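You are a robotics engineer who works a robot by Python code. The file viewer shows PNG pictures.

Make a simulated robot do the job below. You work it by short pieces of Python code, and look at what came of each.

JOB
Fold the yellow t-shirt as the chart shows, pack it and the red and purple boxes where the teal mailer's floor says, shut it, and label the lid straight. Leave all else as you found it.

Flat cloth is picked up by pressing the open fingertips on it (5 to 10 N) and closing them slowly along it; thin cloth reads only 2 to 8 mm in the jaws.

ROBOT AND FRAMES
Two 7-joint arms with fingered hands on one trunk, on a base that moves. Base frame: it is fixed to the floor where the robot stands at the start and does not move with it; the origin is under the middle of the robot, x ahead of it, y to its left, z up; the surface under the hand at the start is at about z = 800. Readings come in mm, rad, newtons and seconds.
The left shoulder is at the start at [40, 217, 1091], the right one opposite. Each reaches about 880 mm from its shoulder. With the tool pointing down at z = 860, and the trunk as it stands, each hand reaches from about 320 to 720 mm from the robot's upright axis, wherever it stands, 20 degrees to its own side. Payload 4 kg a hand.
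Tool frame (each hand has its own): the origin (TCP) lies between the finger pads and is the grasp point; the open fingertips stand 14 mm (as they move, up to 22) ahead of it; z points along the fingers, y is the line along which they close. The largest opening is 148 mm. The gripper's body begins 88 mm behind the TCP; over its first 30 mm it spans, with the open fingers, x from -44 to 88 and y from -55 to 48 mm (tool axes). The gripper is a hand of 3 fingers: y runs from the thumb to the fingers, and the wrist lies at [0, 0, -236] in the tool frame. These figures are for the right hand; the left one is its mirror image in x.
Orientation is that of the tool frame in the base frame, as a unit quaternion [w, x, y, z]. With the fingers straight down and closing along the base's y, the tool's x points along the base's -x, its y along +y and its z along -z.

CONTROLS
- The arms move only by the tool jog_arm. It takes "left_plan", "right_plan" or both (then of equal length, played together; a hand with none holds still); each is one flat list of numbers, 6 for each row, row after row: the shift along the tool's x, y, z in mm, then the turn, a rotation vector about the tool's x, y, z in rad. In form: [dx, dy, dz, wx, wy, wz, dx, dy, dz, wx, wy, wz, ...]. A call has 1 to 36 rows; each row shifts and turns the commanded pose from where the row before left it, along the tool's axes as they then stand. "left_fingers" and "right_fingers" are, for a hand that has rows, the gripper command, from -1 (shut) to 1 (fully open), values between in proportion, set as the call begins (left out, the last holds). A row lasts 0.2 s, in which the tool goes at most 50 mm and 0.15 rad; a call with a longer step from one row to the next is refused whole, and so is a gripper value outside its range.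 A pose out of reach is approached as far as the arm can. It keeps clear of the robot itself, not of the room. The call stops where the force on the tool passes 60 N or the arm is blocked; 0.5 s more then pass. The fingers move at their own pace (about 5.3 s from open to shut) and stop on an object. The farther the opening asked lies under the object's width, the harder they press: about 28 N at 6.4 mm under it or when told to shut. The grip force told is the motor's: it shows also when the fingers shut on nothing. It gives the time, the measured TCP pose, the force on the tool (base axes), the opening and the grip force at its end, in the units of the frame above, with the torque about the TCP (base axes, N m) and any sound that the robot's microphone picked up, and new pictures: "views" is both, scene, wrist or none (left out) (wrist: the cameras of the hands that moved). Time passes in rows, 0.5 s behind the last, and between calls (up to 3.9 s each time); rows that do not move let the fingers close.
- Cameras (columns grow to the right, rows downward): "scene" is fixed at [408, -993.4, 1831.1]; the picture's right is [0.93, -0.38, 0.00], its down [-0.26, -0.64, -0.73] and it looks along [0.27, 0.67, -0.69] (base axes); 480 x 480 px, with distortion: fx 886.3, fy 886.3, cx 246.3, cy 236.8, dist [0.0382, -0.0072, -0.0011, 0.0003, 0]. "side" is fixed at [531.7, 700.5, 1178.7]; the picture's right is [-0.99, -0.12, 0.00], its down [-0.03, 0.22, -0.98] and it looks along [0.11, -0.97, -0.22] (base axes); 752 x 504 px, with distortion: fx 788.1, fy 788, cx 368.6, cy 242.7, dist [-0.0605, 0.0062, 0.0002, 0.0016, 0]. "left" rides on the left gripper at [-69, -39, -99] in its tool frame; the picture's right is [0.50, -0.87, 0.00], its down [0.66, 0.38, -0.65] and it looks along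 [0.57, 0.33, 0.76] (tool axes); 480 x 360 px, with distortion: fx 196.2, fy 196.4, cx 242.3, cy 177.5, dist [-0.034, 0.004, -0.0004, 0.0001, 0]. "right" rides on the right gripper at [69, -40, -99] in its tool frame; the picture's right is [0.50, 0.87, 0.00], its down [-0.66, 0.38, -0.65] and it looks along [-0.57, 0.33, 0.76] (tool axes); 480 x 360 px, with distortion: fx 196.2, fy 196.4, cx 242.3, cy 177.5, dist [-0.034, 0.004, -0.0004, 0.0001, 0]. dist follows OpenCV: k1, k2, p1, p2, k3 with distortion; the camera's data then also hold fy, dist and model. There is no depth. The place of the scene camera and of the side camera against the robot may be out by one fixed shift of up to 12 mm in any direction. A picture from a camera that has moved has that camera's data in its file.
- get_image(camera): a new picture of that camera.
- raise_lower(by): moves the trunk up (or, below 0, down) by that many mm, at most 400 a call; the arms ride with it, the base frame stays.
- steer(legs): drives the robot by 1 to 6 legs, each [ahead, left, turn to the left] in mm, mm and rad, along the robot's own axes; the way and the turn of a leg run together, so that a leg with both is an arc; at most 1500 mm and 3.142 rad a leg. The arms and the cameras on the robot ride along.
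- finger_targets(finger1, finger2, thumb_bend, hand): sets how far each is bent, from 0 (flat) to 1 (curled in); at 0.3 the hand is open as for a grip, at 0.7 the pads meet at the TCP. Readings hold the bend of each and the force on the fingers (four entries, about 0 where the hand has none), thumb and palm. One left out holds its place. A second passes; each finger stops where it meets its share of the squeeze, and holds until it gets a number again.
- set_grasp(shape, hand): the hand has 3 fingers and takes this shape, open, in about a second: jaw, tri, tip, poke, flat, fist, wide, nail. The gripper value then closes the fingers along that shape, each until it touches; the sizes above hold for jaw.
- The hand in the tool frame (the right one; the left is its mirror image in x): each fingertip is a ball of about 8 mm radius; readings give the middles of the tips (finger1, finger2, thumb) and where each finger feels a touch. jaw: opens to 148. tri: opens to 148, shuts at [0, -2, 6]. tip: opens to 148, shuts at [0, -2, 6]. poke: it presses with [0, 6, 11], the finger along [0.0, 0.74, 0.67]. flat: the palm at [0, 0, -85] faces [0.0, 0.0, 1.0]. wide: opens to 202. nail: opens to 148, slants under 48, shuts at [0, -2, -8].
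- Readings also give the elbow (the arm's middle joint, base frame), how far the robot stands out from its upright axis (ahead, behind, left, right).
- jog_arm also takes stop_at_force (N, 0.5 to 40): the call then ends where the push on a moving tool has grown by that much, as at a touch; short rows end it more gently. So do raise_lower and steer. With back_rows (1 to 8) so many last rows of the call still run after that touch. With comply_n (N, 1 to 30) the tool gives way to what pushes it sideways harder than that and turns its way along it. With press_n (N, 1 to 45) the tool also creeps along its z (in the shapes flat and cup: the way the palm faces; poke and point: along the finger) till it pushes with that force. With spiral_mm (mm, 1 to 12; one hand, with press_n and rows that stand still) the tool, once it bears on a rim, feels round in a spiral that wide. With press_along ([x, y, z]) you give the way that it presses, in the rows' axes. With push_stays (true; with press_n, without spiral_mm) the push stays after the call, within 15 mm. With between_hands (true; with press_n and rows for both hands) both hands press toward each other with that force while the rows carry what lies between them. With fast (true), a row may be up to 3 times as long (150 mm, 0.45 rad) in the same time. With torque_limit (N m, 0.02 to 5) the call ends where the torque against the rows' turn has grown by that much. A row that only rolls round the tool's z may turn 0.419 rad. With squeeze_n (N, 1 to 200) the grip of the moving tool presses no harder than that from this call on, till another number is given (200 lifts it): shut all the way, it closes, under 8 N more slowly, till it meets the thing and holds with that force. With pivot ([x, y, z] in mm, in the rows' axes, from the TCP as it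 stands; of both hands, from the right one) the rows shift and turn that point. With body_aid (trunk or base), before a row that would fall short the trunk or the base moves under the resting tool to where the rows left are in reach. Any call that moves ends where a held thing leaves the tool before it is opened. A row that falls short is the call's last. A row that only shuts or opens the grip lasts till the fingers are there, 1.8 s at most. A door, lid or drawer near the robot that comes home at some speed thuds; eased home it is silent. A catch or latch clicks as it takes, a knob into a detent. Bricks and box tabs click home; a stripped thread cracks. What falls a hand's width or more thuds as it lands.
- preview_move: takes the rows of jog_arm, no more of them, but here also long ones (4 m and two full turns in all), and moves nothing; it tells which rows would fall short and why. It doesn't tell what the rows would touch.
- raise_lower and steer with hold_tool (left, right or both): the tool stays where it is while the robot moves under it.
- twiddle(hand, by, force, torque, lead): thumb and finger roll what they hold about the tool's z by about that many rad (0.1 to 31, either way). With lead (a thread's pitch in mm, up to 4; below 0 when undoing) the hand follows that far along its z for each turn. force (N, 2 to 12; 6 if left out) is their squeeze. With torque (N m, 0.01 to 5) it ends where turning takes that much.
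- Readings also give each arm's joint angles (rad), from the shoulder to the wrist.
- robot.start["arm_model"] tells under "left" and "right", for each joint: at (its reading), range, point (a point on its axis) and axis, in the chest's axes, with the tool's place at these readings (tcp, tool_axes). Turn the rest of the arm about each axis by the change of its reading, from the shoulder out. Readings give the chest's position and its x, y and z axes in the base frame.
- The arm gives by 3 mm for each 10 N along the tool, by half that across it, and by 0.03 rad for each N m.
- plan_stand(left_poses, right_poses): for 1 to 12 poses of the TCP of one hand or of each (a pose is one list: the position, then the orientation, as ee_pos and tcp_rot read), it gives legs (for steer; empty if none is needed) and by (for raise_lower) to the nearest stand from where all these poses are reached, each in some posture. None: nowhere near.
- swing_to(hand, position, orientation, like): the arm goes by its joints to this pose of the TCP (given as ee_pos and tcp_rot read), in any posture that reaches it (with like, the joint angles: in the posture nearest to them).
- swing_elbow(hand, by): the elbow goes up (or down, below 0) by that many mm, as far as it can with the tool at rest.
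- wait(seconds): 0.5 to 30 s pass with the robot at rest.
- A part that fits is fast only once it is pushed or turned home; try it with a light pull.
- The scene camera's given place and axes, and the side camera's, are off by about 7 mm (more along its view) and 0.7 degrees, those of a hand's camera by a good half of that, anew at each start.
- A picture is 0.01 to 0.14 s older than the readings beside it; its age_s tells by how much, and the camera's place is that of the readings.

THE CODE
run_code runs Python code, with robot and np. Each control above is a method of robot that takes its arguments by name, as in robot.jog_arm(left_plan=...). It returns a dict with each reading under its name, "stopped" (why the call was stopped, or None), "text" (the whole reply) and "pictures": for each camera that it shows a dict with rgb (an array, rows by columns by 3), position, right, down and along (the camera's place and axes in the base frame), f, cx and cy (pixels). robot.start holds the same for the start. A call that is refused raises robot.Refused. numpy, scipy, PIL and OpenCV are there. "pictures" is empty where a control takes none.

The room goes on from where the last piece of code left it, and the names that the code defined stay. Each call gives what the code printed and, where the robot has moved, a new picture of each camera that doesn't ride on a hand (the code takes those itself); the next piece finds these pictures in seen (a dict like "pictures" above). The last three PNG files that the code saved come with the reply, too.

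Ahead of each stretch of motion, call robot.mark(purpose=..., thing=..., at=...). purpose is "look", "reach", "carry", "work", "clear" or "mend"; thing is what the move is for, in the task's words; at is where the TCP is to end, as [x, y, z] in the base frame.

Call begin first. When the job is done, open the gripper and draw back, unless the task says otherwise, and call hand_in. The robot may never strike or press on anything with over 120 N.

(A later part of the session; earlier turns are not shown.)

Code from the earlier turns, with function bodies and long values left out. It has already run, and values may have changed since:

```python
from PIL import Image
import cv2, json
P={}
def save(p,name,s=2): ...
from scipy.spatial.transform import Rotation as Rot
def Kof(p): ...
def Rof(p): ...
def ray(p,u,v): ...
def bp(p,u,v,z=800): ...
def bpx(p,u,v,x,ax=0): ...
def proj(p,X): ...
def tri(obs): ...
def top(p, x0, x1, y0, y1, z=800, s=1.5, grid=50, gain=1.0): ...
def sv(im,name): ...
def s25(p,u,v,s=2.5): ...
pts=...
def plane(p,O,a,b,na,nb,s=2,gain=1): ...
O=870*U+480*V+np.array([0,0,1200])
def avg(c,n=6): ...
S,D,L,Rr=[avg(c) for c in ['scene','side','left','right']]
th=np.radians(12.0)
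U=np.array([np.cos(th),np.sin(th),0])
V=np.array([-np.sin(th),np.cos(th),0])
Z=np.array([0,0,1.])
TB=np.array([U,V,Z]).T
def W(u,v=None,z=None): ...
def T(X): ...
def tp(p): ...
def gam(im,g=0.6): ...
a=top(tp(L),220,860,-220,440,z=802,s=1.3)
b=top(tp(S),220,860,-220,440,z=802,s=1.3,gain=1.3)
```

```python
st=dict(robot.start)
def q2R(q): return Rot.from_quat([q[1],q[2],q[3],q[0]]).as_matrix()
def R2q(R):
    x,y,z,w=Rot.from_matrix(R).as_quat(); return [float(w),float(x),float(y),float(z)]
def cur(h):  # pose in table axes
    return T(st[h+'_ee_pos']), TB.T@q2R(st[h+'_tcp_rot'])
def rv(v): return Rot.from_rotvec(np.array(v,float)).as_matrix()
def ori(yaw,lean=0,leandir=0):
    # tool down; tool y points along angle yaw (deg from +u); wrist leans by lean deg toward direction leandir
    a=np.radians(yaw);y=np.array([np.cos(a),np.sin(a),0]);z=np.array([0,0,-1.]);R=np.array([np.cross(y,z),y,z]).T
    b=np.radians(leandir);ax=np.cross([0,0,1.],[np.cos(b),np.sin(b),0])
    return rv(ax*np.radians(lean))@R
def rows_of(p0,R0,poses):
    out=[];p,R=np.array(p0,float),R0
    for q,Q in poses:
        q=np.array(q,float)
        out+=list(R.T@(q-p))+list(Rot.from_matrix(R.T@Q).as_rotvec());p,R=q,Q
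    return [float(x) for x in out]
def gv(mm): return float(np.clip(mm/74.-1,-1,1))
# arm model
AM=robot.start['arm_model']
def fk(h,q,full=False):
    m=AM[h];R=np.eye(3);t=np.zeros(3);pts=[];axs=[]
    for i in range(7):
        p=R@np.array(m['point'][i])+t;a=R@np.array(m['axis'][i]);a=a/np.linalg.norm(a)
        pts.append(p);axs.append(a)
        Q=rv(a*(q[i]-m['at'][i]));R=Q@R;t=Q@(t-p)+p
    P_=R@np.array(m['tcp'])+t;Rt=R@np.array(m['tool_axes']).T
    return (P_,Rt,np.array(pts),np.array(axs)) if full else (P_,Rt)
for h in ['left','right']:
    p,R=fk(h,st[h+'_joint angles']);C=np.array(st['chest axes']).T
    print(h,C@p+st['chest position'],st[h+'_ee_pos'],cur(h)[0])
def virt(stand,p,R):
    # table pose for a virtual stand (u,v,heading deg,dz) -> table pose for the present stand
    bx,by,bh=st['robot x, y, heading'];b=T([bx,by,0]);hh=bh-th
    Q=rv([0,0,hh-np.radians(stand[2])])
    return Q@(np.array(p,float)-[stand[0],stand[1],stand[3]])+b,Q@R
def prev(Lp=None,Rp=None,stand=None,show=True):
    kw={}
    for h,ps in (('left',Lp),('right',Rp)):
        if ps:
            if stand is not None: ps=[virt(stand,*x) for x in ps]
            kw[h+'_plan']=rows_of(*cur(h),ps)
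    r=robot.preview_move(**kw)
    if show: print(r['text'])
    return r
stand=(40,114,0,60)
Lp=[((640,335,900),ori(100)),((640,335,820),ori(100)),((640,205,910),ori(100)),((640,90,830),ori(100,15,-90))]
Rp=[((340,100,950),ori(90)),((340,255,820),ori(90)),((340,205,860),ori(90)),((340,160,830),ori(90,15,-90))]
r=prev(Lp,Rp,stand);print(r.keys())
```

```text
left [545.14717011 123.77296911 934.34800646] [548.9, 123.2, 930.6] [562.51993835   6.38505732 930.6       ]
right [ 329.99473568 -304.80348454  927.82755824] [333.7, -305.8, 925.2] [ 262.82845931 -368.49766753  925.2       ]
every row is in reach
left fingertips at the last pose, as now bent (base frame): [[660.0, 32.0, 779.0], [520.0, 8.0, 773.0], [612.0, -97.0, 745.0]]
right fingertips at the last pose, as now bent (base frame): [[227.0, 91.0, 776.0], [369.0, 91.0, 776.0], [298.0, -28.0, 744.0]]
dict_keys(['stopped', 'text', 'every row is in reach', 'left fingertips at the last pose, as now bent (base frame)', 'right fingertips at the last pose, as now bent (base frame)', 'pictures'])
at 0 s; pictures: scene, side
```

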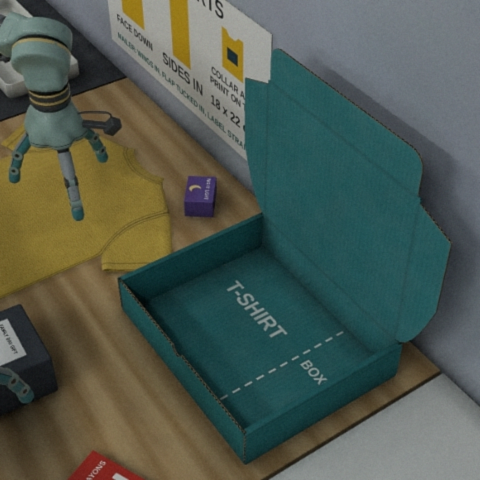

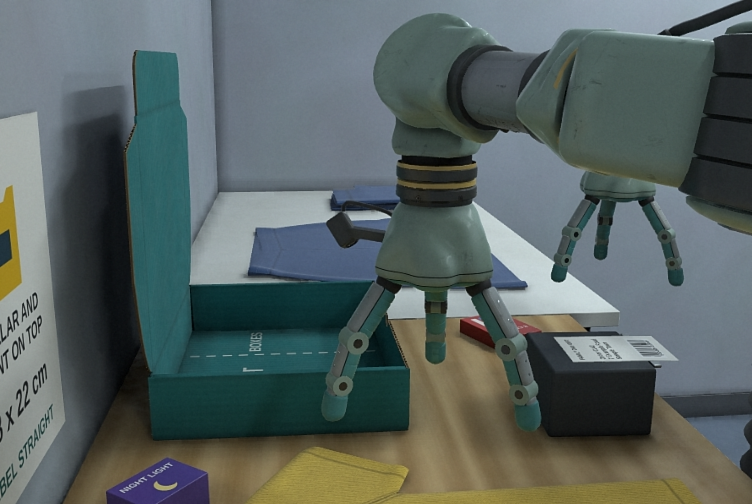

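```python
def pv(Lp=None,Rp=None,stand=None):
    r=prev(Lp,Rp,stand,False);print([l for l in r['text'].split('\n') if 'fingertips' not in l])
print('collide test');pv([((500,114,900),ori(90))],[((500,114,900),ori(90))],stand)
print('Rfold')
for yl,yr in [(90,90),(150,30),(150,-10),(30,130),(200,-60)]:
    Rp=[((600,-108,900),ori(yr)),((640,-108,820),ori(yr)),((640,25,910),ori(yr)),((640,140,830),ori(yr,15,-90))]
    Lp=[((340,150,950),ori(yl)),((340,-28,820),ori(yl)),((340,25,860),ori(yl)),((340,70,830),ori(yl,15,90))]
    print(yl,yr);pv(Lp,Rp,stand)
print('half')
for ln in (10,20):
    Lp=[((600,176,900),ori(90)),((730,176,820),ori(90,ln,160)),((540,176,980),ori(90,10,120)),((335,176,835),ori(90,10,90))]
    Rp=[((600,52,900),ori(90)),((730,52,820),ori(90,ln,-160)),((540,52,980),ori(90,10,-120)),((335,52,835),ori(90,10,-90))]
    pv(Lp,Rp,stand)
# printer & column
St,Dt,Lt,Rt=[tp(x) for x in (S,D,L,Rr)]
for k,o in {'label far-right':[s25(St,66,886),s25(Dt,1107,674,2),s25(Rt,766,583)],
 'label far-left':[s25(St,17,797),s25(Dt,1143,724,2),s25(Rt,880,607)],
 'label near-right':[s25(Dt,1303,672,2),s25(Rt,920,431)],
 'printer top far-left':[s25(St,50,762),s25(Dt,1108,742,2),s25(Rt,872,630)],
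 'printer bot near-right':[s25(Rt,785,381)],
 'purple top corner':[s25(St,473,440),s25(Dt,214,983,2)],
 'purple top corner2':[s25(St,540,443),s25(Dt,336,915,2)],
 'purple top corner3':[s25(St,531,507),s25(Dt,416,948,2)],
 }.items():
    if len(o)>1: X,e=tri(o);print(k,X.round(1),np.round(e,1))
    else: print(k,bp(*o[0]))
# base ring: distance of rays from the axis
for (u,v) in [(718,0),(722,60),(745,130),(800,185),(880,215),(785,20),(778,70),(850,165),(1000,275),(1100,360)]:
    p,a,b=s25(Rr,u,v);d=ray(p,a,b);o=p['position']-np.array([-1.6,2.8,0]);t=-(o[:2]@d[:2])/(d[:2]@d[:2]);X=o+t*d;print((u,v),np.hypot(*X[:2]).round(),X[2].round(),[np.hypot(*(bp(p,a,b,z)[:2])).round() for z in (100,200,300)])
for (u,v) in [(790,625),(800,680),(815,720),(830,770),(848,830)]:
    p,a,b=s25(L,u,v);d=ray(p,a,b);o=p['position']-np.array([-1.6,2.8,0]);t=-(o[:2]@d[:2])/(d[:2]@d[:2]);X=o+t*d;print((u,v),np.hypot(*X[:2]).round(),X[2].round())
```

```text
collide test
['left hand would fall short: row 1 (row 1: the arm would meet the other arm; short by 36.0 mm and 0.0 rad; another posture of the arm reaches the last pose; with body_aid the robot looks for a place from which the rows are in reach)', 'right hand would fall short: row 1 (row 1: the arm would meet the other arm; short by 61.0 mm and 0.0 rad; another posture of the arm reaches the last pose; with body_aid the robot looks for a place from which the rows are in reach)']
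Rfold
90 90
['every row is in reach']
150 30
['every row is in reach']
150 -10
['right hand would fall short: row 1, 2, 3, 4 (row 1: joint 5, 7 at its end (1 is at the shoulder); short by 21.0 mm and 0.157 rad; another posture of the arm reaches the last pose; with body_aid the robot looks for a place from which the rows are in reach)']
30 130
['every row is in reach']
200 -60
['right hand would fall short: row 1, 2, 3, 4 (row 1: joint 5, 7 at its end (1 is at the shoulder); short by 102.0 mm and 1.047 rad; another posture of the arm reaches the last pose; with body_aid the robot looks for a place from which the rows are in reach)']
half
['every row is in reach']
['every row is in reach']
label far-right [ 376.7 -245.2  879.3] [0.1 3.3 3.3]
label far-left [ 380.7 -169.4  878.5] [0.6 4.6 4.1]
label near-right [ 264.  -241.2  879.7] [1. 1.]
printer top far-left [ 406.6 -152.6  876.4] [0.6 3.1 3.5]
printer bot near-right [ 298.65899752 -253.78768293  800.        ]
purple top corner [803.5   3.9 845.3] [18.5 18.5]
purple top corner2 [793.1 -54.3 859.3] [14.4 14.4]
purple top corner3 [766.  -78.3 830.3] [17.6 17.6]
(718, 0) 35.0 -1438.0 [np.float64(272.0), np.float64(290.0), np.float64(307.0)]
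(722, 60) 141.0 -1116.0 [np.float64(272.0), np.float64(289.0), np.float64(306.0)]
(745, 130) 262.0 -230.0 [np.float64(275.0), np.float64(286.0), np.float64(298.0)]
(800, 185) 277.0 229.0 [np.float64(282.0), np.float64(276.0), np.float64(277.0)]
(880, 215) 251.0 426.0 [np.float64(319.0), np.float64(285.0), np.float64(261.0)]
(785, 20) 36.0 -523.0 [np.float64(176.0), np.float64(204.0), np.float64(232.0)]
(778, 70) 132.0 -422.0 [np.float64(198.0), np.float64(220.0), np.float64(244.0)]
(850, 165) 223.0 247.0 [np.float64(234.0), np.float64(223.0), np.float64(222.0)]
(1000, 275) 237.0 624.0 [np.float64(541.0), np.float64(459.0), np.float64(383.0)]
(1100, 360) 246.0 753.0 [np.float64(909.0), np.float64(781.0), np.float64(655.0)]
(790, 625) 167.0 724.0
(800, 680) 173.0 790.0
(815, 720) 170.0 833.0
(830, 770) 169.0 880.0
(848, 830) 168.0 930.0
at 0 s; pictures: scene, side
```

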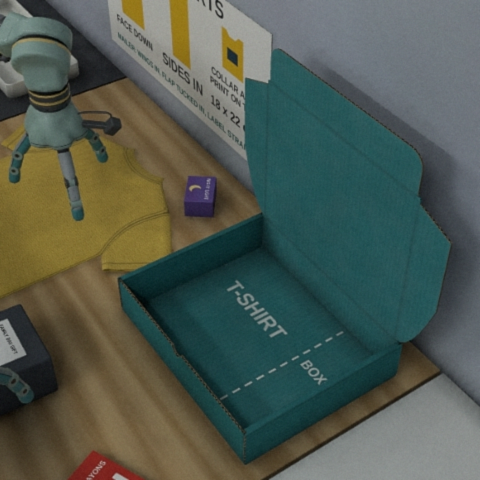

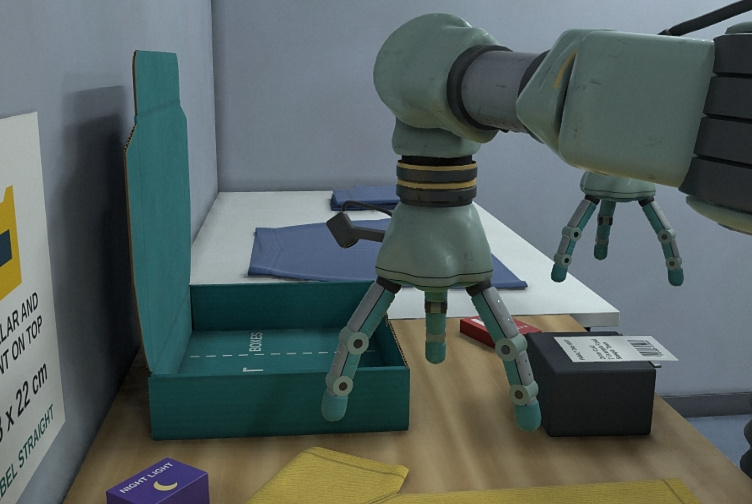

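```python
def draw(p,polys,s=3,g=0.6,crop=None):
    im=gam(cv2.resize(p['rgb'],None,fx=s,fy=s,interpolation=cv2.INTER_CUBIC),g).copy()
    for X,c in polys:
        uv=(proj(p,X)+.5)*s-.5
        for a,b in zip(uv[:-1],uv[1:]):
            if min(a.min(),b.min())>-3000: cv2.line(im,tuple(a.round().astype(int)),tuple(b.round().astype(int)),c,1,cv2.LINE_AA)
    if crop: im=im[int(crop[1]*s):int(crop[3]*s),int(crop[0]*s):int(crop[2]*s)]
    return im
a=np.linspace(0,2*np.pi,80)
def circ(r,z,c=(-1.6,2.8)): return np.stack([c[0]+r*np.cos(a),c[1]+r*np.sin(a),0*a+z],1)
polys=[(circ(170,z),(255,0,0)) for z in (400,600,800)]+[(circ(275,150),(0,255,0))]
sv(draw(Rr,polys,5,0.5,(260,0,480,220)),'a.png')
sv(draw(L,polys,5,0.6,(260,180,480,360)),'b.png')
```

```text
at 0 s; pictures: a.png, b.png
```

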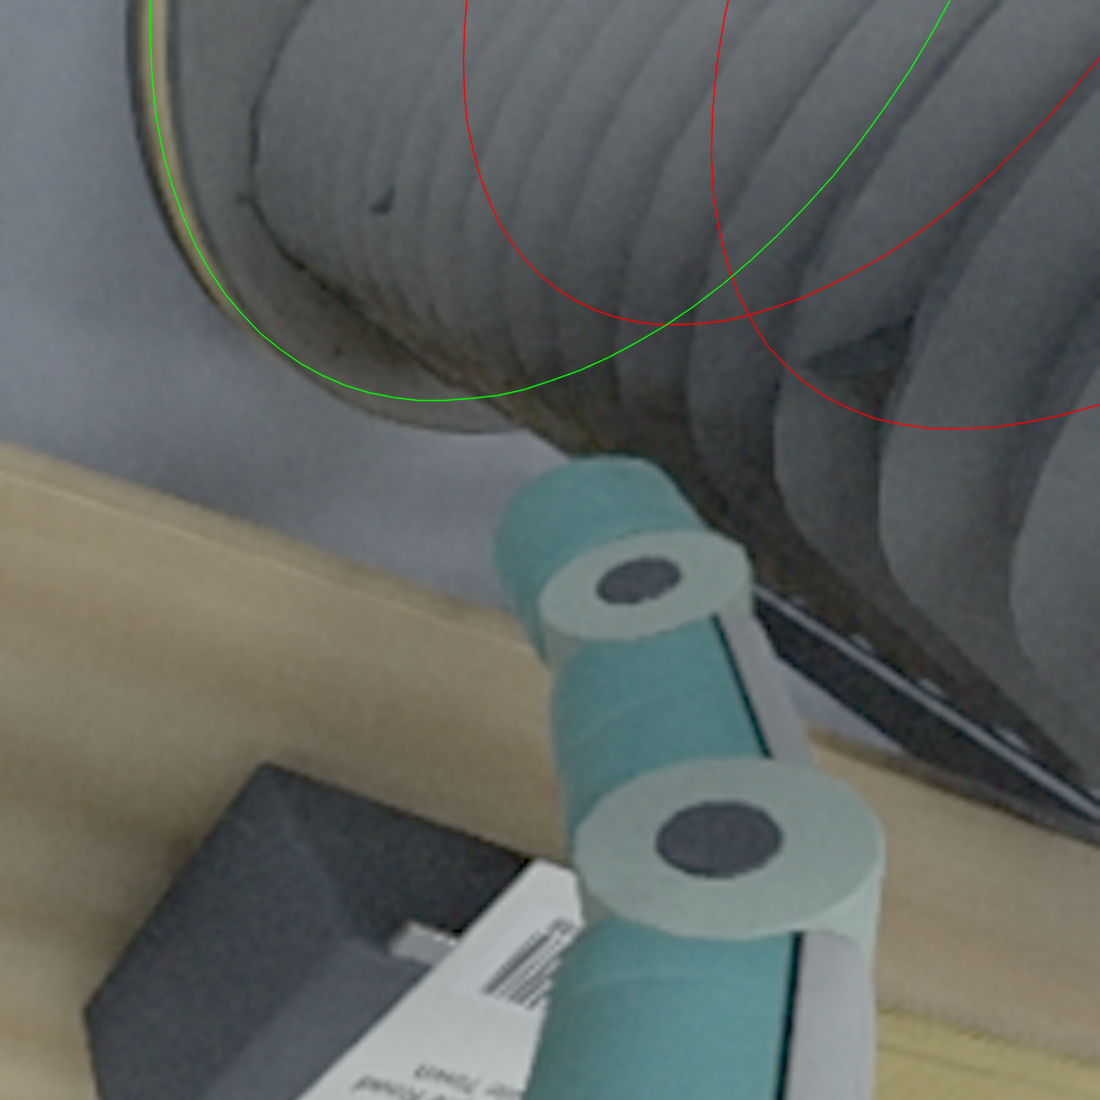

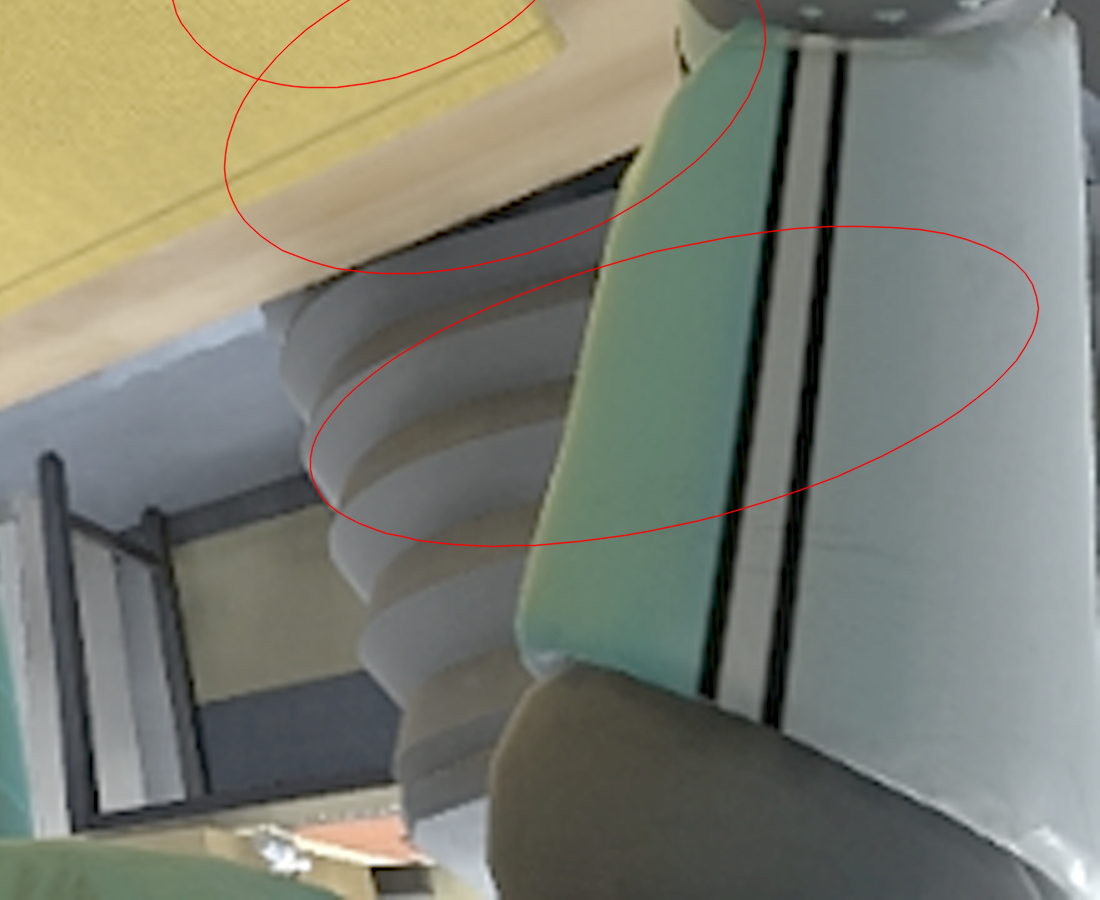

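```python
im=gam(cv2.resize(D['rgb'][330:504,620:752],None,fx=6,fy=6,interpolation=cv2.INTER_CUBIC),0.5);sv(im,'a.png')
def ca(p,u,v):
    d=ray(p,u,v);o=p['position']-np.array([-1.6,2.8,0]);t=-(o[:2]@d[:2])/(d[:2]@d[:2]);X=o+t*d;return X.round(),np.hypot(*X[:2]).round()
for u,v in [(745,430),(742,460),(748,480)]: print('side',ca(D,u,v))
for u,v in [(300,285),(450,390),(760,580),(930,680),(1095,790),(790,650),(900,745),(1095,845)]: print('right',(u,v),ca(Rr,260+u/5-.4,v/5-.4))
for u,v in [(400,245),(520,200),(635,150),(520,215),(620,180)]: print('left',(u,v),bp(Lt,260+u/5-.4,180+v/5-.4,800).round())
```

```text
side (array([231., -89., 812.]), np.float64(247.0))
side (array([230., -89., 778.]), np.float64(247.0))
side (array([222., -88., 755.]), np.float64(238.0))
right (300, 285) (array([228.,  24.,  38.]), np.float64(230.0))
right (450, 390) (array([236.,  20., 370.]), np.float64(237.0))
right (760, 580) (array([233.,  21., 658.]), np.float64(234.0))
right (930, 680) (array([231.,  23., 741.]), np.float64(232.0))
right (1095, 790) (array([232.,  22., 803.]), np.float64(233.0))
right (790, 650) (array([247.,  14., 702.]), np.float64(247.0))
right (900, 745) (array([251.,  11., 762.]), np.float64(251.0))
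right (1095, 845) (array([243.,  16., 820.]), np.float64(243.0))
left (400, 245) [240.  32. 800.]
left (520, 200) [237. -15. 800.]
left (635, 150) [238. -58. 800.]
left (520, 215) [227. -12. 800.]
left (620, 180) [223. -49. 800.]
at 0 s; pictures: a.png
```

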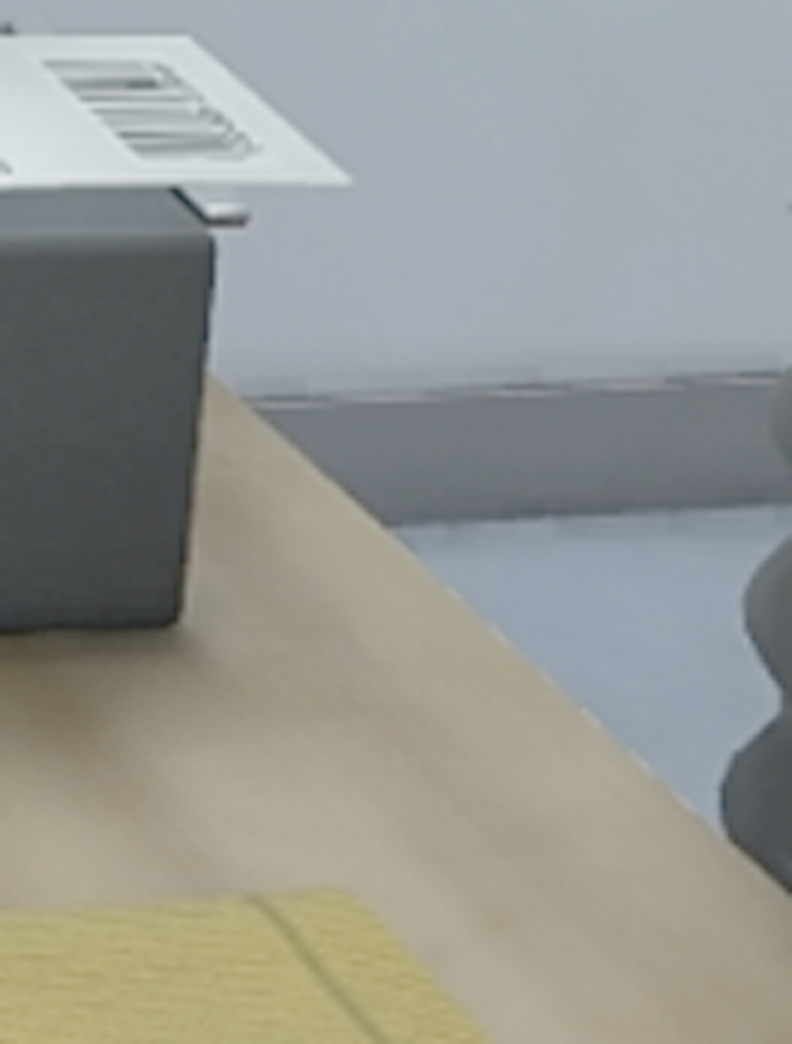

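```python
for dz in (0,-30):
    stand=(-12,114,0,dz);print('dz',dz)
    Lp=[((635,330,900),ori(66)),((635,330,820),ori(66)),((635,205,910),ori(80,8,150)),((635,90,830),ori(90,12,180))]
    Rp=[((340,100,950),ori(90)),((340,255,820),ori(90)),((340,205,860),ori(90)),((340,160,830),ori(90,15,-90))]
    pv(Lp,Rp,stand)
    Lp=[((635,330,900),ori(66)),((635,330,820),ori(66)),((635,205,910),ori(80,15,-160)),((635,90,830),ori(90,35,-135))]
    pv(Lp,Rp,stand)
    Rp=[((600,-100,900),ori(60)),((635,-102,820),ori(60)),((635,25,910),ori(60,10,180)),((635,140,830),ori(60,35,135))]
    Lp=[((340,150,950),ori(90)),((340,-28,820),ori(90)),((340,25,860),ori(90)),((340,70,830),ori(90,15,90))]
    pv(Lp,Rp,stand)
    Lp=[((400,176,900),ori(90)),((335,176,820),ori(90)),((540,176,1000),ori(90,10,150)),((770,176,840),ori(90,35,170))]
    Rp=[((400,52,900),ori(90)),((335,52,820),ori(90)),((540,52,1000),ori(90,10,-150)),((770,52,840),ori(90,35,-170))]
    pv(Lp,Rp,stand)
```

```text
dz 0
['every row is in reach']
['every row is in reach']
['every row is in reach']
['every row is in reach']
dz -30
['every row is in reach']
['every row is in reach']
['every row is in reach']
['every row is in reach']
at 0 s; pictures: scene, side
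```

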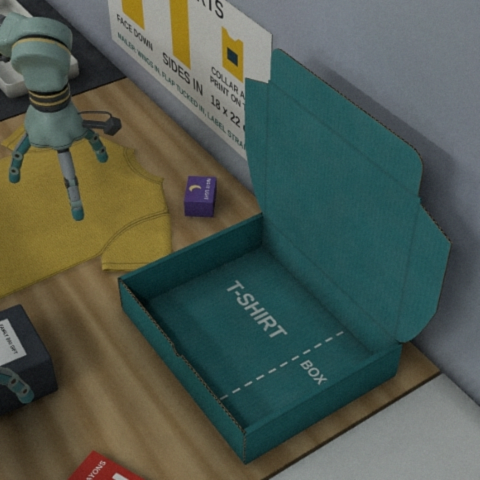

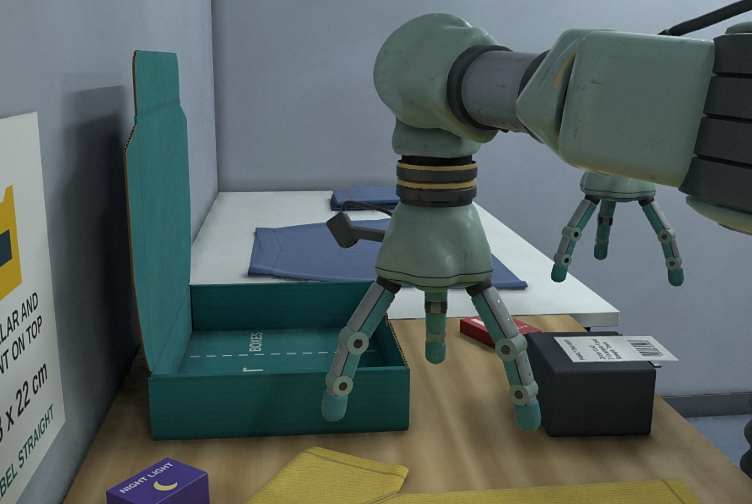

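```python
def rep(r,hands=('left','right')):
    print('t',r.get('time_s'),'stopped',r.get('stopped'))
    for h in hands:
        p,R=cur(h)
        print(h,'p',p.round(1),'z',R[:,2].round(2),'y',R[:,1].round(2),'F',T(st[h+'_contact_force']).round(1),'w',st[h+'_grip_width'],'gf',st[h+'_grip_force'],'ff',st[h+'_finger forces'],'elb',T(st[h+'_elbow']).round())
    known=set(robot.start.keys())
    for l in r['text'].split('\n'):
        if l.split(':')[0] not in known: print('  >',l)
def do(fn,**kw):
    r=getattr(robot,fn)(**kw)
    st.update({k:v for k,v in r.items() if k not in('pictures','text')});rep(r);return r
def base():
    bx,by,bh=st['robot x, y, heading'];return T([bx,by,0])[:2].round(1),round(np.degrees(bh-th),1),st['chest position'][2]
def mark(purpose,thing,at): robot.mark(purpose=purpose,thing=thing,at=[float(x) for x in W(at)])
def cam(c,n=3): return tp(avg(c,n))
mark('reach','yellow t-shirt',(540,235,930))
r=do('steer',legs=[[-25,109,0.209]])
print(base())
Lt,Rt,St,Dt=[cam(c) for c in ('left','right','scene','side')]
sv(np.hstack([top(Lt,220,860,-220,440,z=802,s=1.3),top(St,220,860,-220,440,z=802,s=1.3,gain=1.3)]),'b.png')
sv(gam(cv2.resize(Rt['rgb'],None,fx=2.5,fy=2.5,interpolation=cv2.INTER_CUBIC)),'c.png')
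```

```text
t 2.0 stopped None
left p [536.3 230.4 930.6] z [-0.  0. -1.] y [-0.  1.  0.] F [-0.3 -0.   0. ] w 147.8 gf 0.0 ff [0.1, 0.1, 0.1, 0.0, 0.0, 0.0] elb [ 365.  455. 1153.]
right p [ 320.3 -198.5  924.7] z [-0.  0. -1.] y [0. 1. 0.] F [0.4 0.2 0.1] w 147.8 gf 0.0 ff [0.0, 0.1, 0.0, 0.0, 0.0, 0.0] elb [ 191. -435. 1089.]
(array([-12.9, 107.6]), np.float64(-0.3), 1090.6)
at 2 s; pictures: scene, side, b.png, c.png
```

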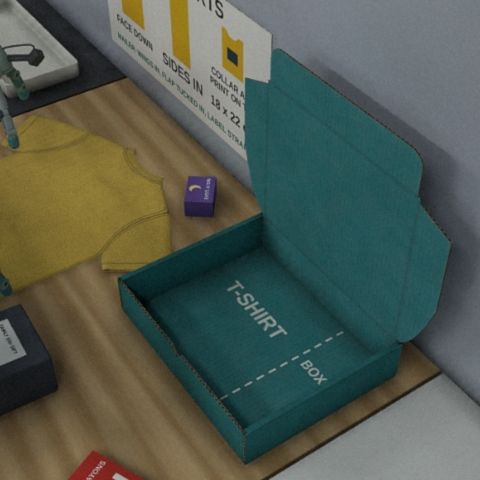

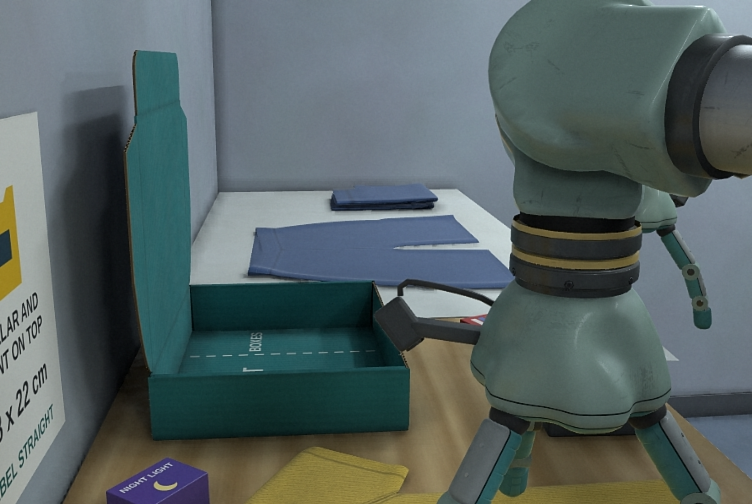

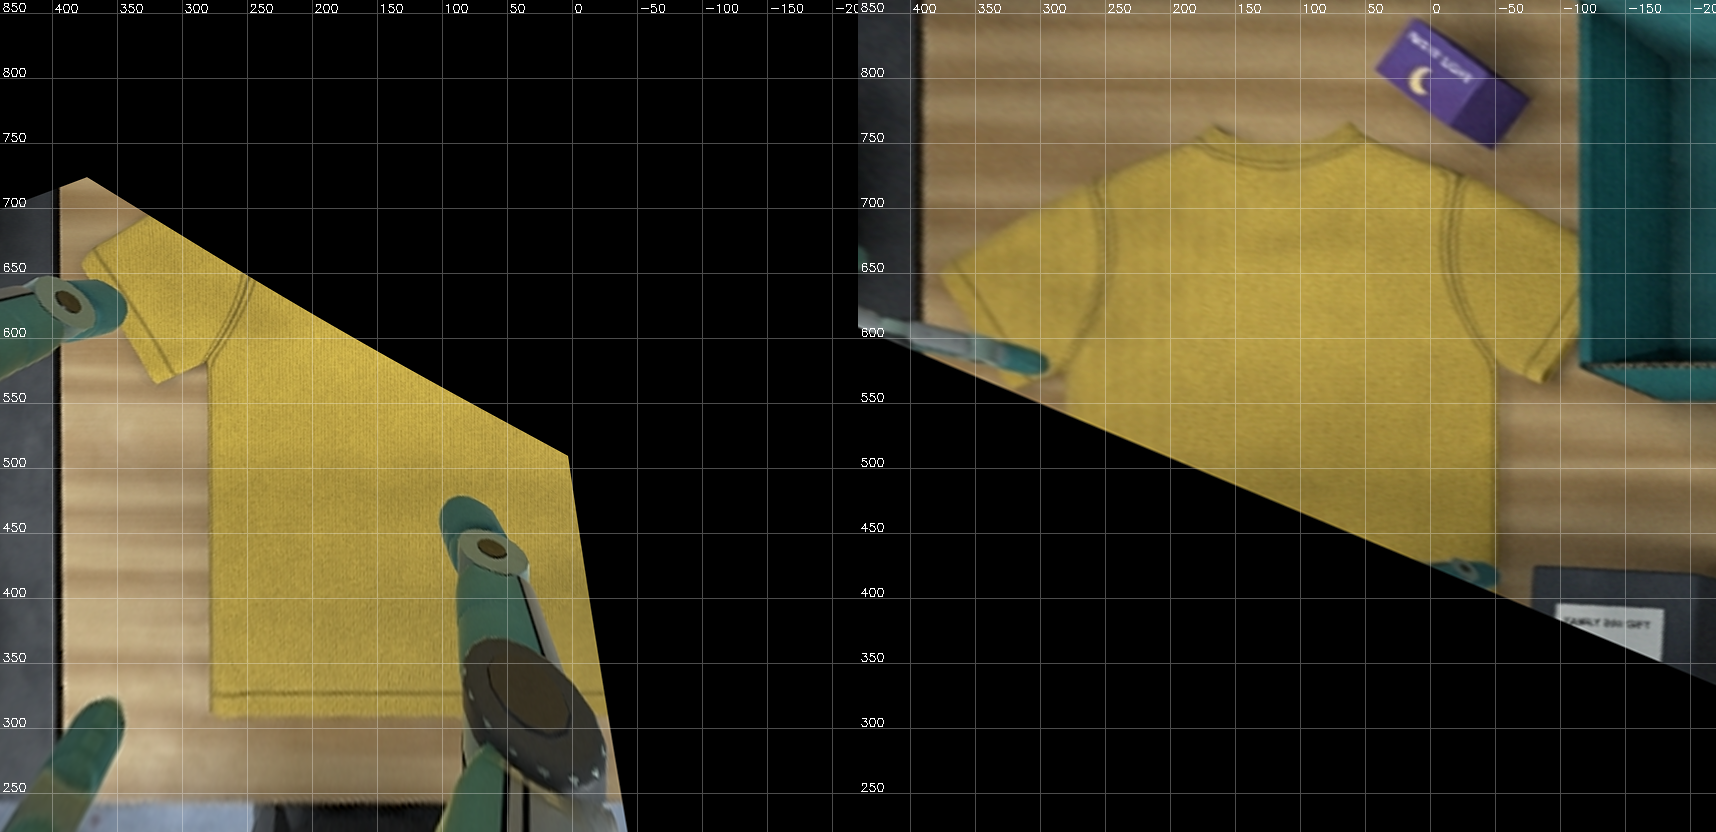

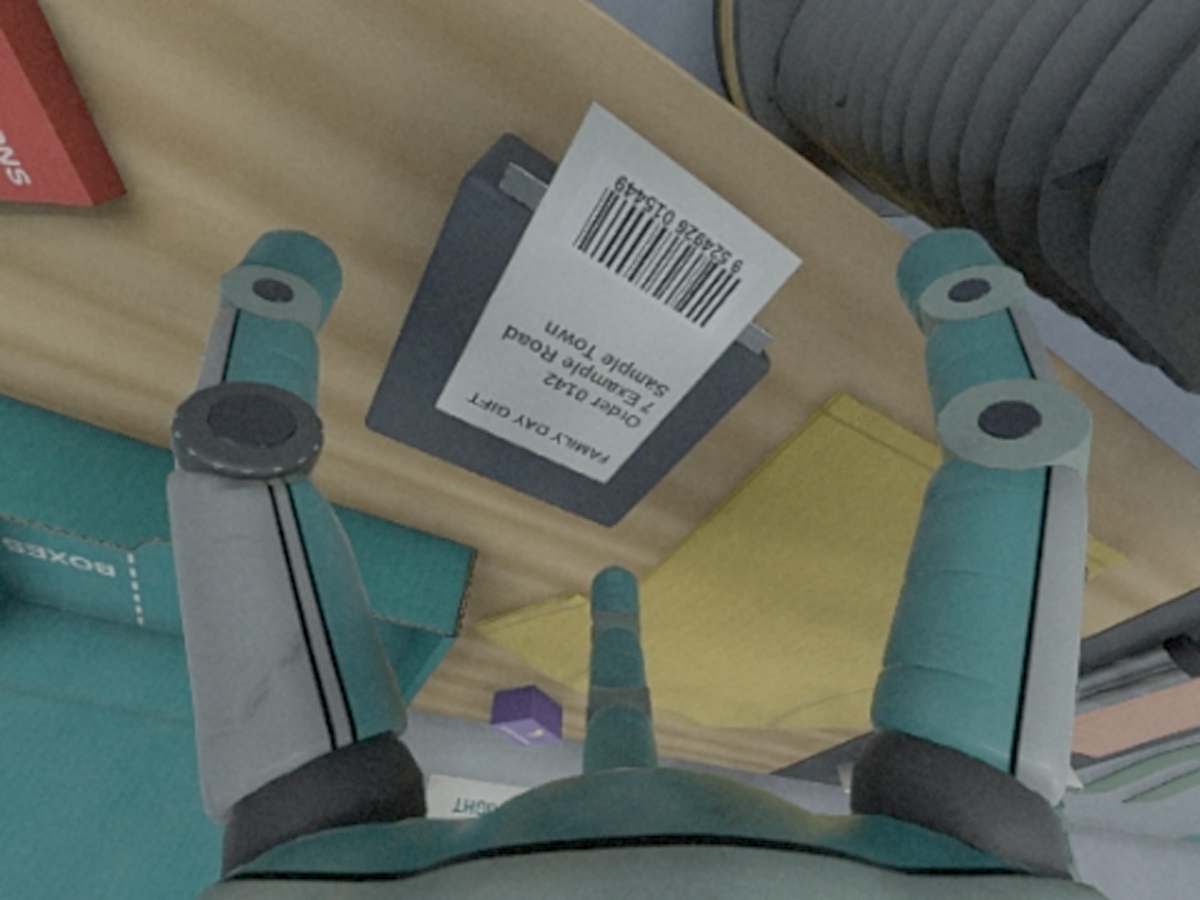

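```python
R1=Rt;S1=St
from scipy.spatial.transform import Slerp
from scipy.interpolate import CubicSpline, PchipInterpolator
def dense(h,wps,start=None,N=200):
    p0,R0_=start if start else cur(h)
    ps=np.array([p0]+[np.array(w[0],float) for w in wps]);Rs=Rot.from_matrix([R0_]+[w[1] for w in wps])
    k=np.arange(len(ps));s=np.linspace(0,k[-1],N)
    return PchipInterpolator(k,ps)(s),Slerp(k,Rs)(s)
def timeit(ds,step=40,rstep=0.12,n=None):
    c=0
    for P_,R_ in ds:
        c=np.maximum(c,np.maximum(np.linalg.norm(np.diff(P_,axis=0),axis=1)/step,(R_[:-1].inv()*R_[1:]).magnitude()/rstep))
    cum=np.r_[0,np.cumsum(c+1e-6)]
    if n is None: n=max(2,int(np.ceil(cum[-1]))+2)
    w=np.ones(n)
    if n>=4: w[0]=w[-1]=0.35;w[1]=w[-2]=0.8
    tt=np.cumsum(w)/w.sum()*cum[-1]
    idx=np.interp(tt,cum,np.arange(len(cum)))
    out=[]
    for P_,R_ in ds:
        k=np.arange(len(P_));sl=Slerp(k,R_)
        out.append([(np.array([np.interp(i,k,P_[:,j]) for j in range(3)]),sl(min(i,k[-1])).as_matrix()) for i in idx])
    return out
def plan(Lw=None,Rw=None,step=40,rstep=0.12,n=None,hold=0):
    hs=[(h,w) for h,w in (('left',Lw),('right',Rw)) if w]
    o=timeit([dense(h,w) for h,w in hs],step,rstep,n)
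    return {h+'_plan':rows_of(*cur(h),ps)+[0.]*6*hold for (h,w),ps in zip(hs,o)}
def check(kw):
    r=robot.preview_move(**{k:v for k,v in kw.items() if k.endswith('_plan')})
    ok='every row is in reach' in r['text']
    if not ok: print([l for l in r['text'].split('\n') if 'fingertips' not in l])
    return ok
def go(Lw=None,Rw=None,lf=None,rf=None,step=40,rstep=0.12,n=None,hold=0,force=False,**extra):
    kw=plan(Lw,Rw,step,rstep,n,hold)
    if not check(kw) and not force: raise RuntimeError('not in reach')
    if lf is not None: kw['left_fingers']=gv(lf)
    if rf is not None: kw['right_fingers']=gv(rf)
    print('rows',len(list(kw.values())[0])//6)
    return do('jog_arm',**kw,**extra)
Lw=[((590,300,915),ori(135)),((620.5,347.5,845),ori(181))]
Rw=[((355,60,925),ori(60)),((348,275,845),ori(30))]
# whole fold in reach?
pv(Lw+[((626,338,817),ori(181)),((626,205,910),ori(181,15,-110)),((626,85,830),ori(181,35,-110))],
   Rw+[((367,264,817),ori(30)),((367,205,865),ori(30,15,-90)),((367,150,830),ori(30,35,-90))])
mark('reach','yellow t-shirt',(620.5,347.5,845))
r=go(Lw,Rw,lf=44,rf=44,hold=2)
print(st['left_fingertips'],st['right_fingertips'],st['left_joint angles'],st['right_joint angles'])
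def tipsW(h):
    p,R=cur(h);return p+np.array(st[h+'_fingertips'])@R.T
print(tipsW('left').round(),tipsW('right').round())
def wrist(name='w.png',s=2):
    global Lt,Rt
    Lt,Rt=cam('left'),cam('right')
    sv(np.hstack([cv2.resize(Lt['rgb'],None,fx=s,fy=s,interpolation=cv2.INTER_CUBIC),gam(cv2.resize(Rt['rgb'],None,fx=s,fy=s,interpolation=cv2.INTER_CUBIC),0.75)]),name)
wrist()
sv(np.hstack([top(Lt,220,760,100,440,z=802,s=2),top(Rt,220,760,100,440,z=802,s=2,gain=1.3)]),'b.png')
```

```text
['left hand would fall short: row 5 (row 5: the arm would meet the other arm; short by 96.0 mm and 0.244 rad; no clear posture reaches the last pose from here; it does with the base 100.0 mm ahead and 0.0 to the left; it does with the tool turned by [0.122, -0.419, -0.279] rad about the base axes; with body_aid the robot looks for a place from which the rows are in reach)', 'right hand would fall short: row 2, 3, 4, 5 (row 2: joint 5, 7 at its end (1 is at the shoulder); short by 114.0 mm and 0.262 rad; another posture of the arm reaches the last pose; with body_aid the robot looks for a place from which the rows are in reach)']
['right hand would fall short: row 12, 13, 14, 15, 16 (row 12: joint 5, 7 at its end (1 is at the shoulder); short by 6.0 mm and 0.017 rad; another posture of the arm reaches the last pose; with body_aid the robot looks for a place from which the rows are in reach)']
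Traceback (most recent call last):
  File "code11", line 47, in <module>
    r=go(Lw,Rw,lf=44,rf=44,hold=2)
  File "code11", line 36, in go
    if not check(kw) and not force: raise RuntimeError('not in reach')
                                    ^^^^^^^^^^^^^^^^^^^^^^^^^^^^^^^^^^
RuntimeError: not in reach
at 2 s; pictures: scene, side
```

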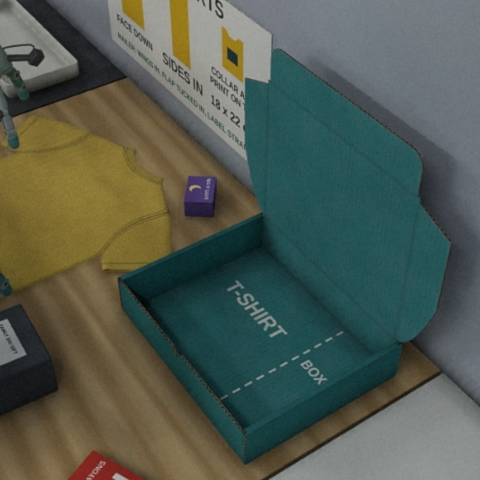

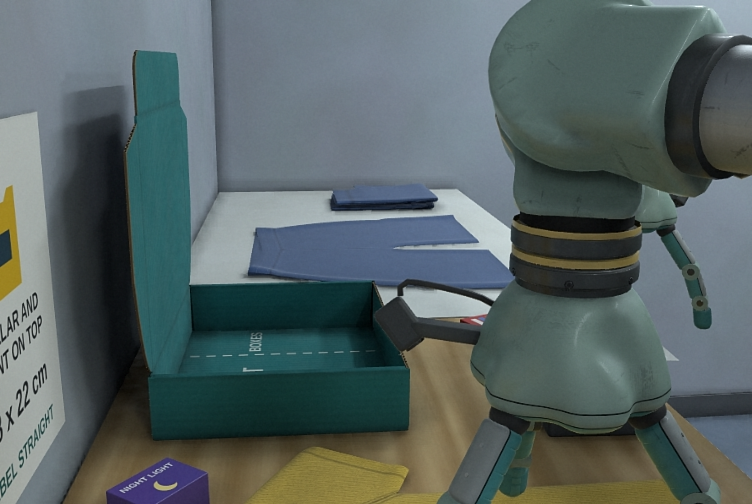

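```python
for yr,mid in [(150,120),(270,180)]:
  for ll,ld,lr in [(35,-110,35),(25,-120,30),(15,-150,25),(30,-100,45)]:
    Lw=[((590,300,915),ori(135)),((620.5,347.5,845),ori(181))]
    Rw=[((355,60,925),ori(mid)),((348,275,845),ori(yr))]
    print(yr,ll,ld,lr)
    pv(Lw+[((626,338,817),ori(181)),((626,205,910),ori(181,ll/2,ld)),((626,85,830),ori(181,ll,ld))],
       Rw+[((367,264,817),ori(yr)),((367,205,865),ori(yr,lr/2,-90)),((367,150,830),ori(yr,lr,-90))])
```

```text
150 35 -110 35
['left hand would fall short: row 5 (row 5: joint 2 at its end (1 is at the shoulder); short by 30.0 mm and 0.07 rad; no clear posture reaches the last pose from here; it does with the base 100.0 mm ahead and 0.0 to the left; it does with the tool turned by [0.122, -0.419, -0.279] rad about the base axes; with body_aid the robot looks for a place from which the rows are in reach)']
150 25 -120 30
['every row is in reach']
150 15 -150 25
['every row is in reach']
150 30 -100 45
['left hand would fall short: row 5 (row 5: joint 2 at its end (1 is at the shoulder); short by 58.0 mm and 0.105 rad; no clear posture reaches the last pose from here; it does with the base 100.0 mm ahead and 0.0 to the left; it does with the tool turned by [0.122, -0.436, -0.262] rad about the base axes; with body_aid the robot looks for a place from which the rows are in reach)']
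270 35 -110 35
['left hand would fall short: row 5 (row 5: joint 2 at its end (1 is at the shoulder); short by 30.0 mm and 0.07 rad; no clear posture reaches the last pose from here; it does with the base 100.0 mm ahead and 0.0 to the left; it does with the tool turned by [0.122, -0.419, -0.279] rad about the base axes; with body_aid the robot looks for a place from which the rows are in reach)']
270 25 -120 30
['every row is in reach']
270 15 -150 25
['every row is in reach']
270 30 -100 45
['left hand would fall short: row 5 (row 5: joint 2 at its end (1 is at the shoulder); short by 58.0 mm and 0.105 rad; no clear posture reaches the last pose from here; it does with the base 100.0 mm ahead and 0.0 to the left; it does with the tool turned by [0.122, -0.436, -0.262] rad about the base axes; with body_aid the robot looks for a place from which the rows are in reach)']
at 2 s; pictures: scene, side
```

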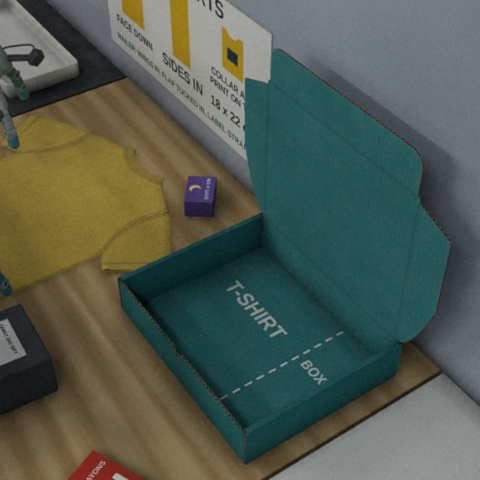

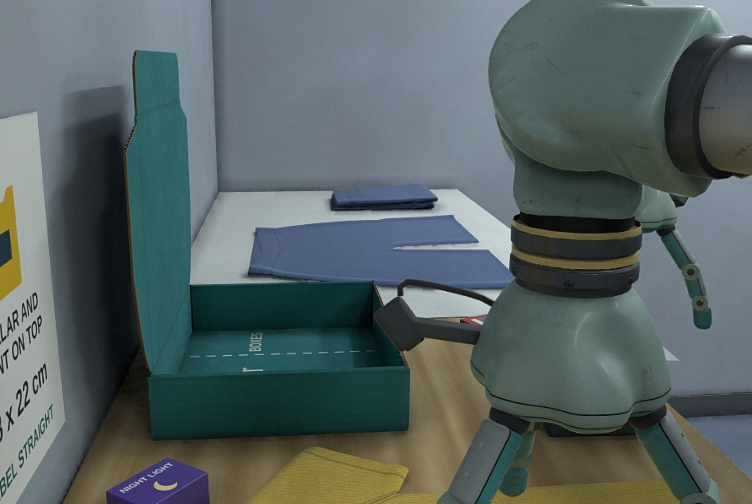

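```python
def tipsW(h):
    p,R=cur(h);return p+np.array(st[h+'_fingertips'])@R.T
def wrist(name='w.png',s=2):
    global Lt,Rt
    Lt,Rt=cam('left'),cam('right')
    sv(np.hstack([cv2.resize(Lt['rgb'],None,fx=s,fy=s,interpolation=cv2.INTER_CUBIC),gam(cv2.resize(Rt['rgb'],None,fx=s,fy=s,interpolation=cv2.INTER_CUBIC),0.75)]),name)
Lw=[((590,300,915),ori(135)),((620.5,347.5,840),ori(181))]
Rw=[((355,60,925),ori(120)),((348,275,840),ori(150))]
mark('reach','yellow t-shirt',(620.5,347.5,840))
r=go(Lw,Rw,lf=44,rf=44,hold=2)
print(st['left_fingertips'],st['right_fingertips'],st['left_joint angles'],st['right_joint angles'],st['left_bend'])
print(tipsW('left').round(),tipsW('right').round())
wrist()
sv(np.hstack([top(Lt,220,760,100,440,z=802,s=2),top(Rt,220,760,100,440,z=802,s=2,gain=1.3)]),'b.png')
```

```text
rows 18
t 6.8 stopped None
left p [619.5 349.  841.5] z [-0. -0. -1.] y [-1.   -0.01  0.  ] F [-0.3  0.3 -0.2] w 42.7 gf 0.0 ff [0.1, 0.0, 0.0, 0.0, 0.0, 0.0] elb [ 364.  471. 1079.]
right p [348.  277.3 839.5] z [ 0. -0. -1.] y [-0.86  0.5  -0.  ] F [ 0.3 -0.1 -0.3] w 44.5 gf 0.1 ff [0.1, 0.0, 0.0, 0.1, 0.0, 0.0] elb [ 3.760e+02 -1.000e+00  1.058e+03]
  > left_mean force: [-0.05, 0.11, 0.02]
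  > right_mean force: [0.15, -0.04, -0.16]
  > left joints allow a turn about the tool's z of: [2.967, -3.316]
  > right joints allow a turn about the tool's z of: [1.745, -4.712]
[[-25.9, 15.7, 5.7], [26.3, 15.1, 6.2], [0.3, -30.4, 6.2]] [[25.9, 14.8, 6.0], [-26.2, 15.4, 6.0], [-0.5, -29.9, 6.0]] [1.534, 0.492, -1.517, 1.056, -2.241, 1.925, -0.045] [1.475, -0.215, -1.51, 1.592, -2.349, 2.033, 1.644] [0.58, 0.58, 0.58]
[[603. 375. 836.]
 [605. 322. 835.]
 [650. 349. 835.]] [[322. 262. 834.]
 [348. 308. 833.]
 [374. 263. 834.]]
at 7 s; pictures: scene, side, w.png, b.png
```

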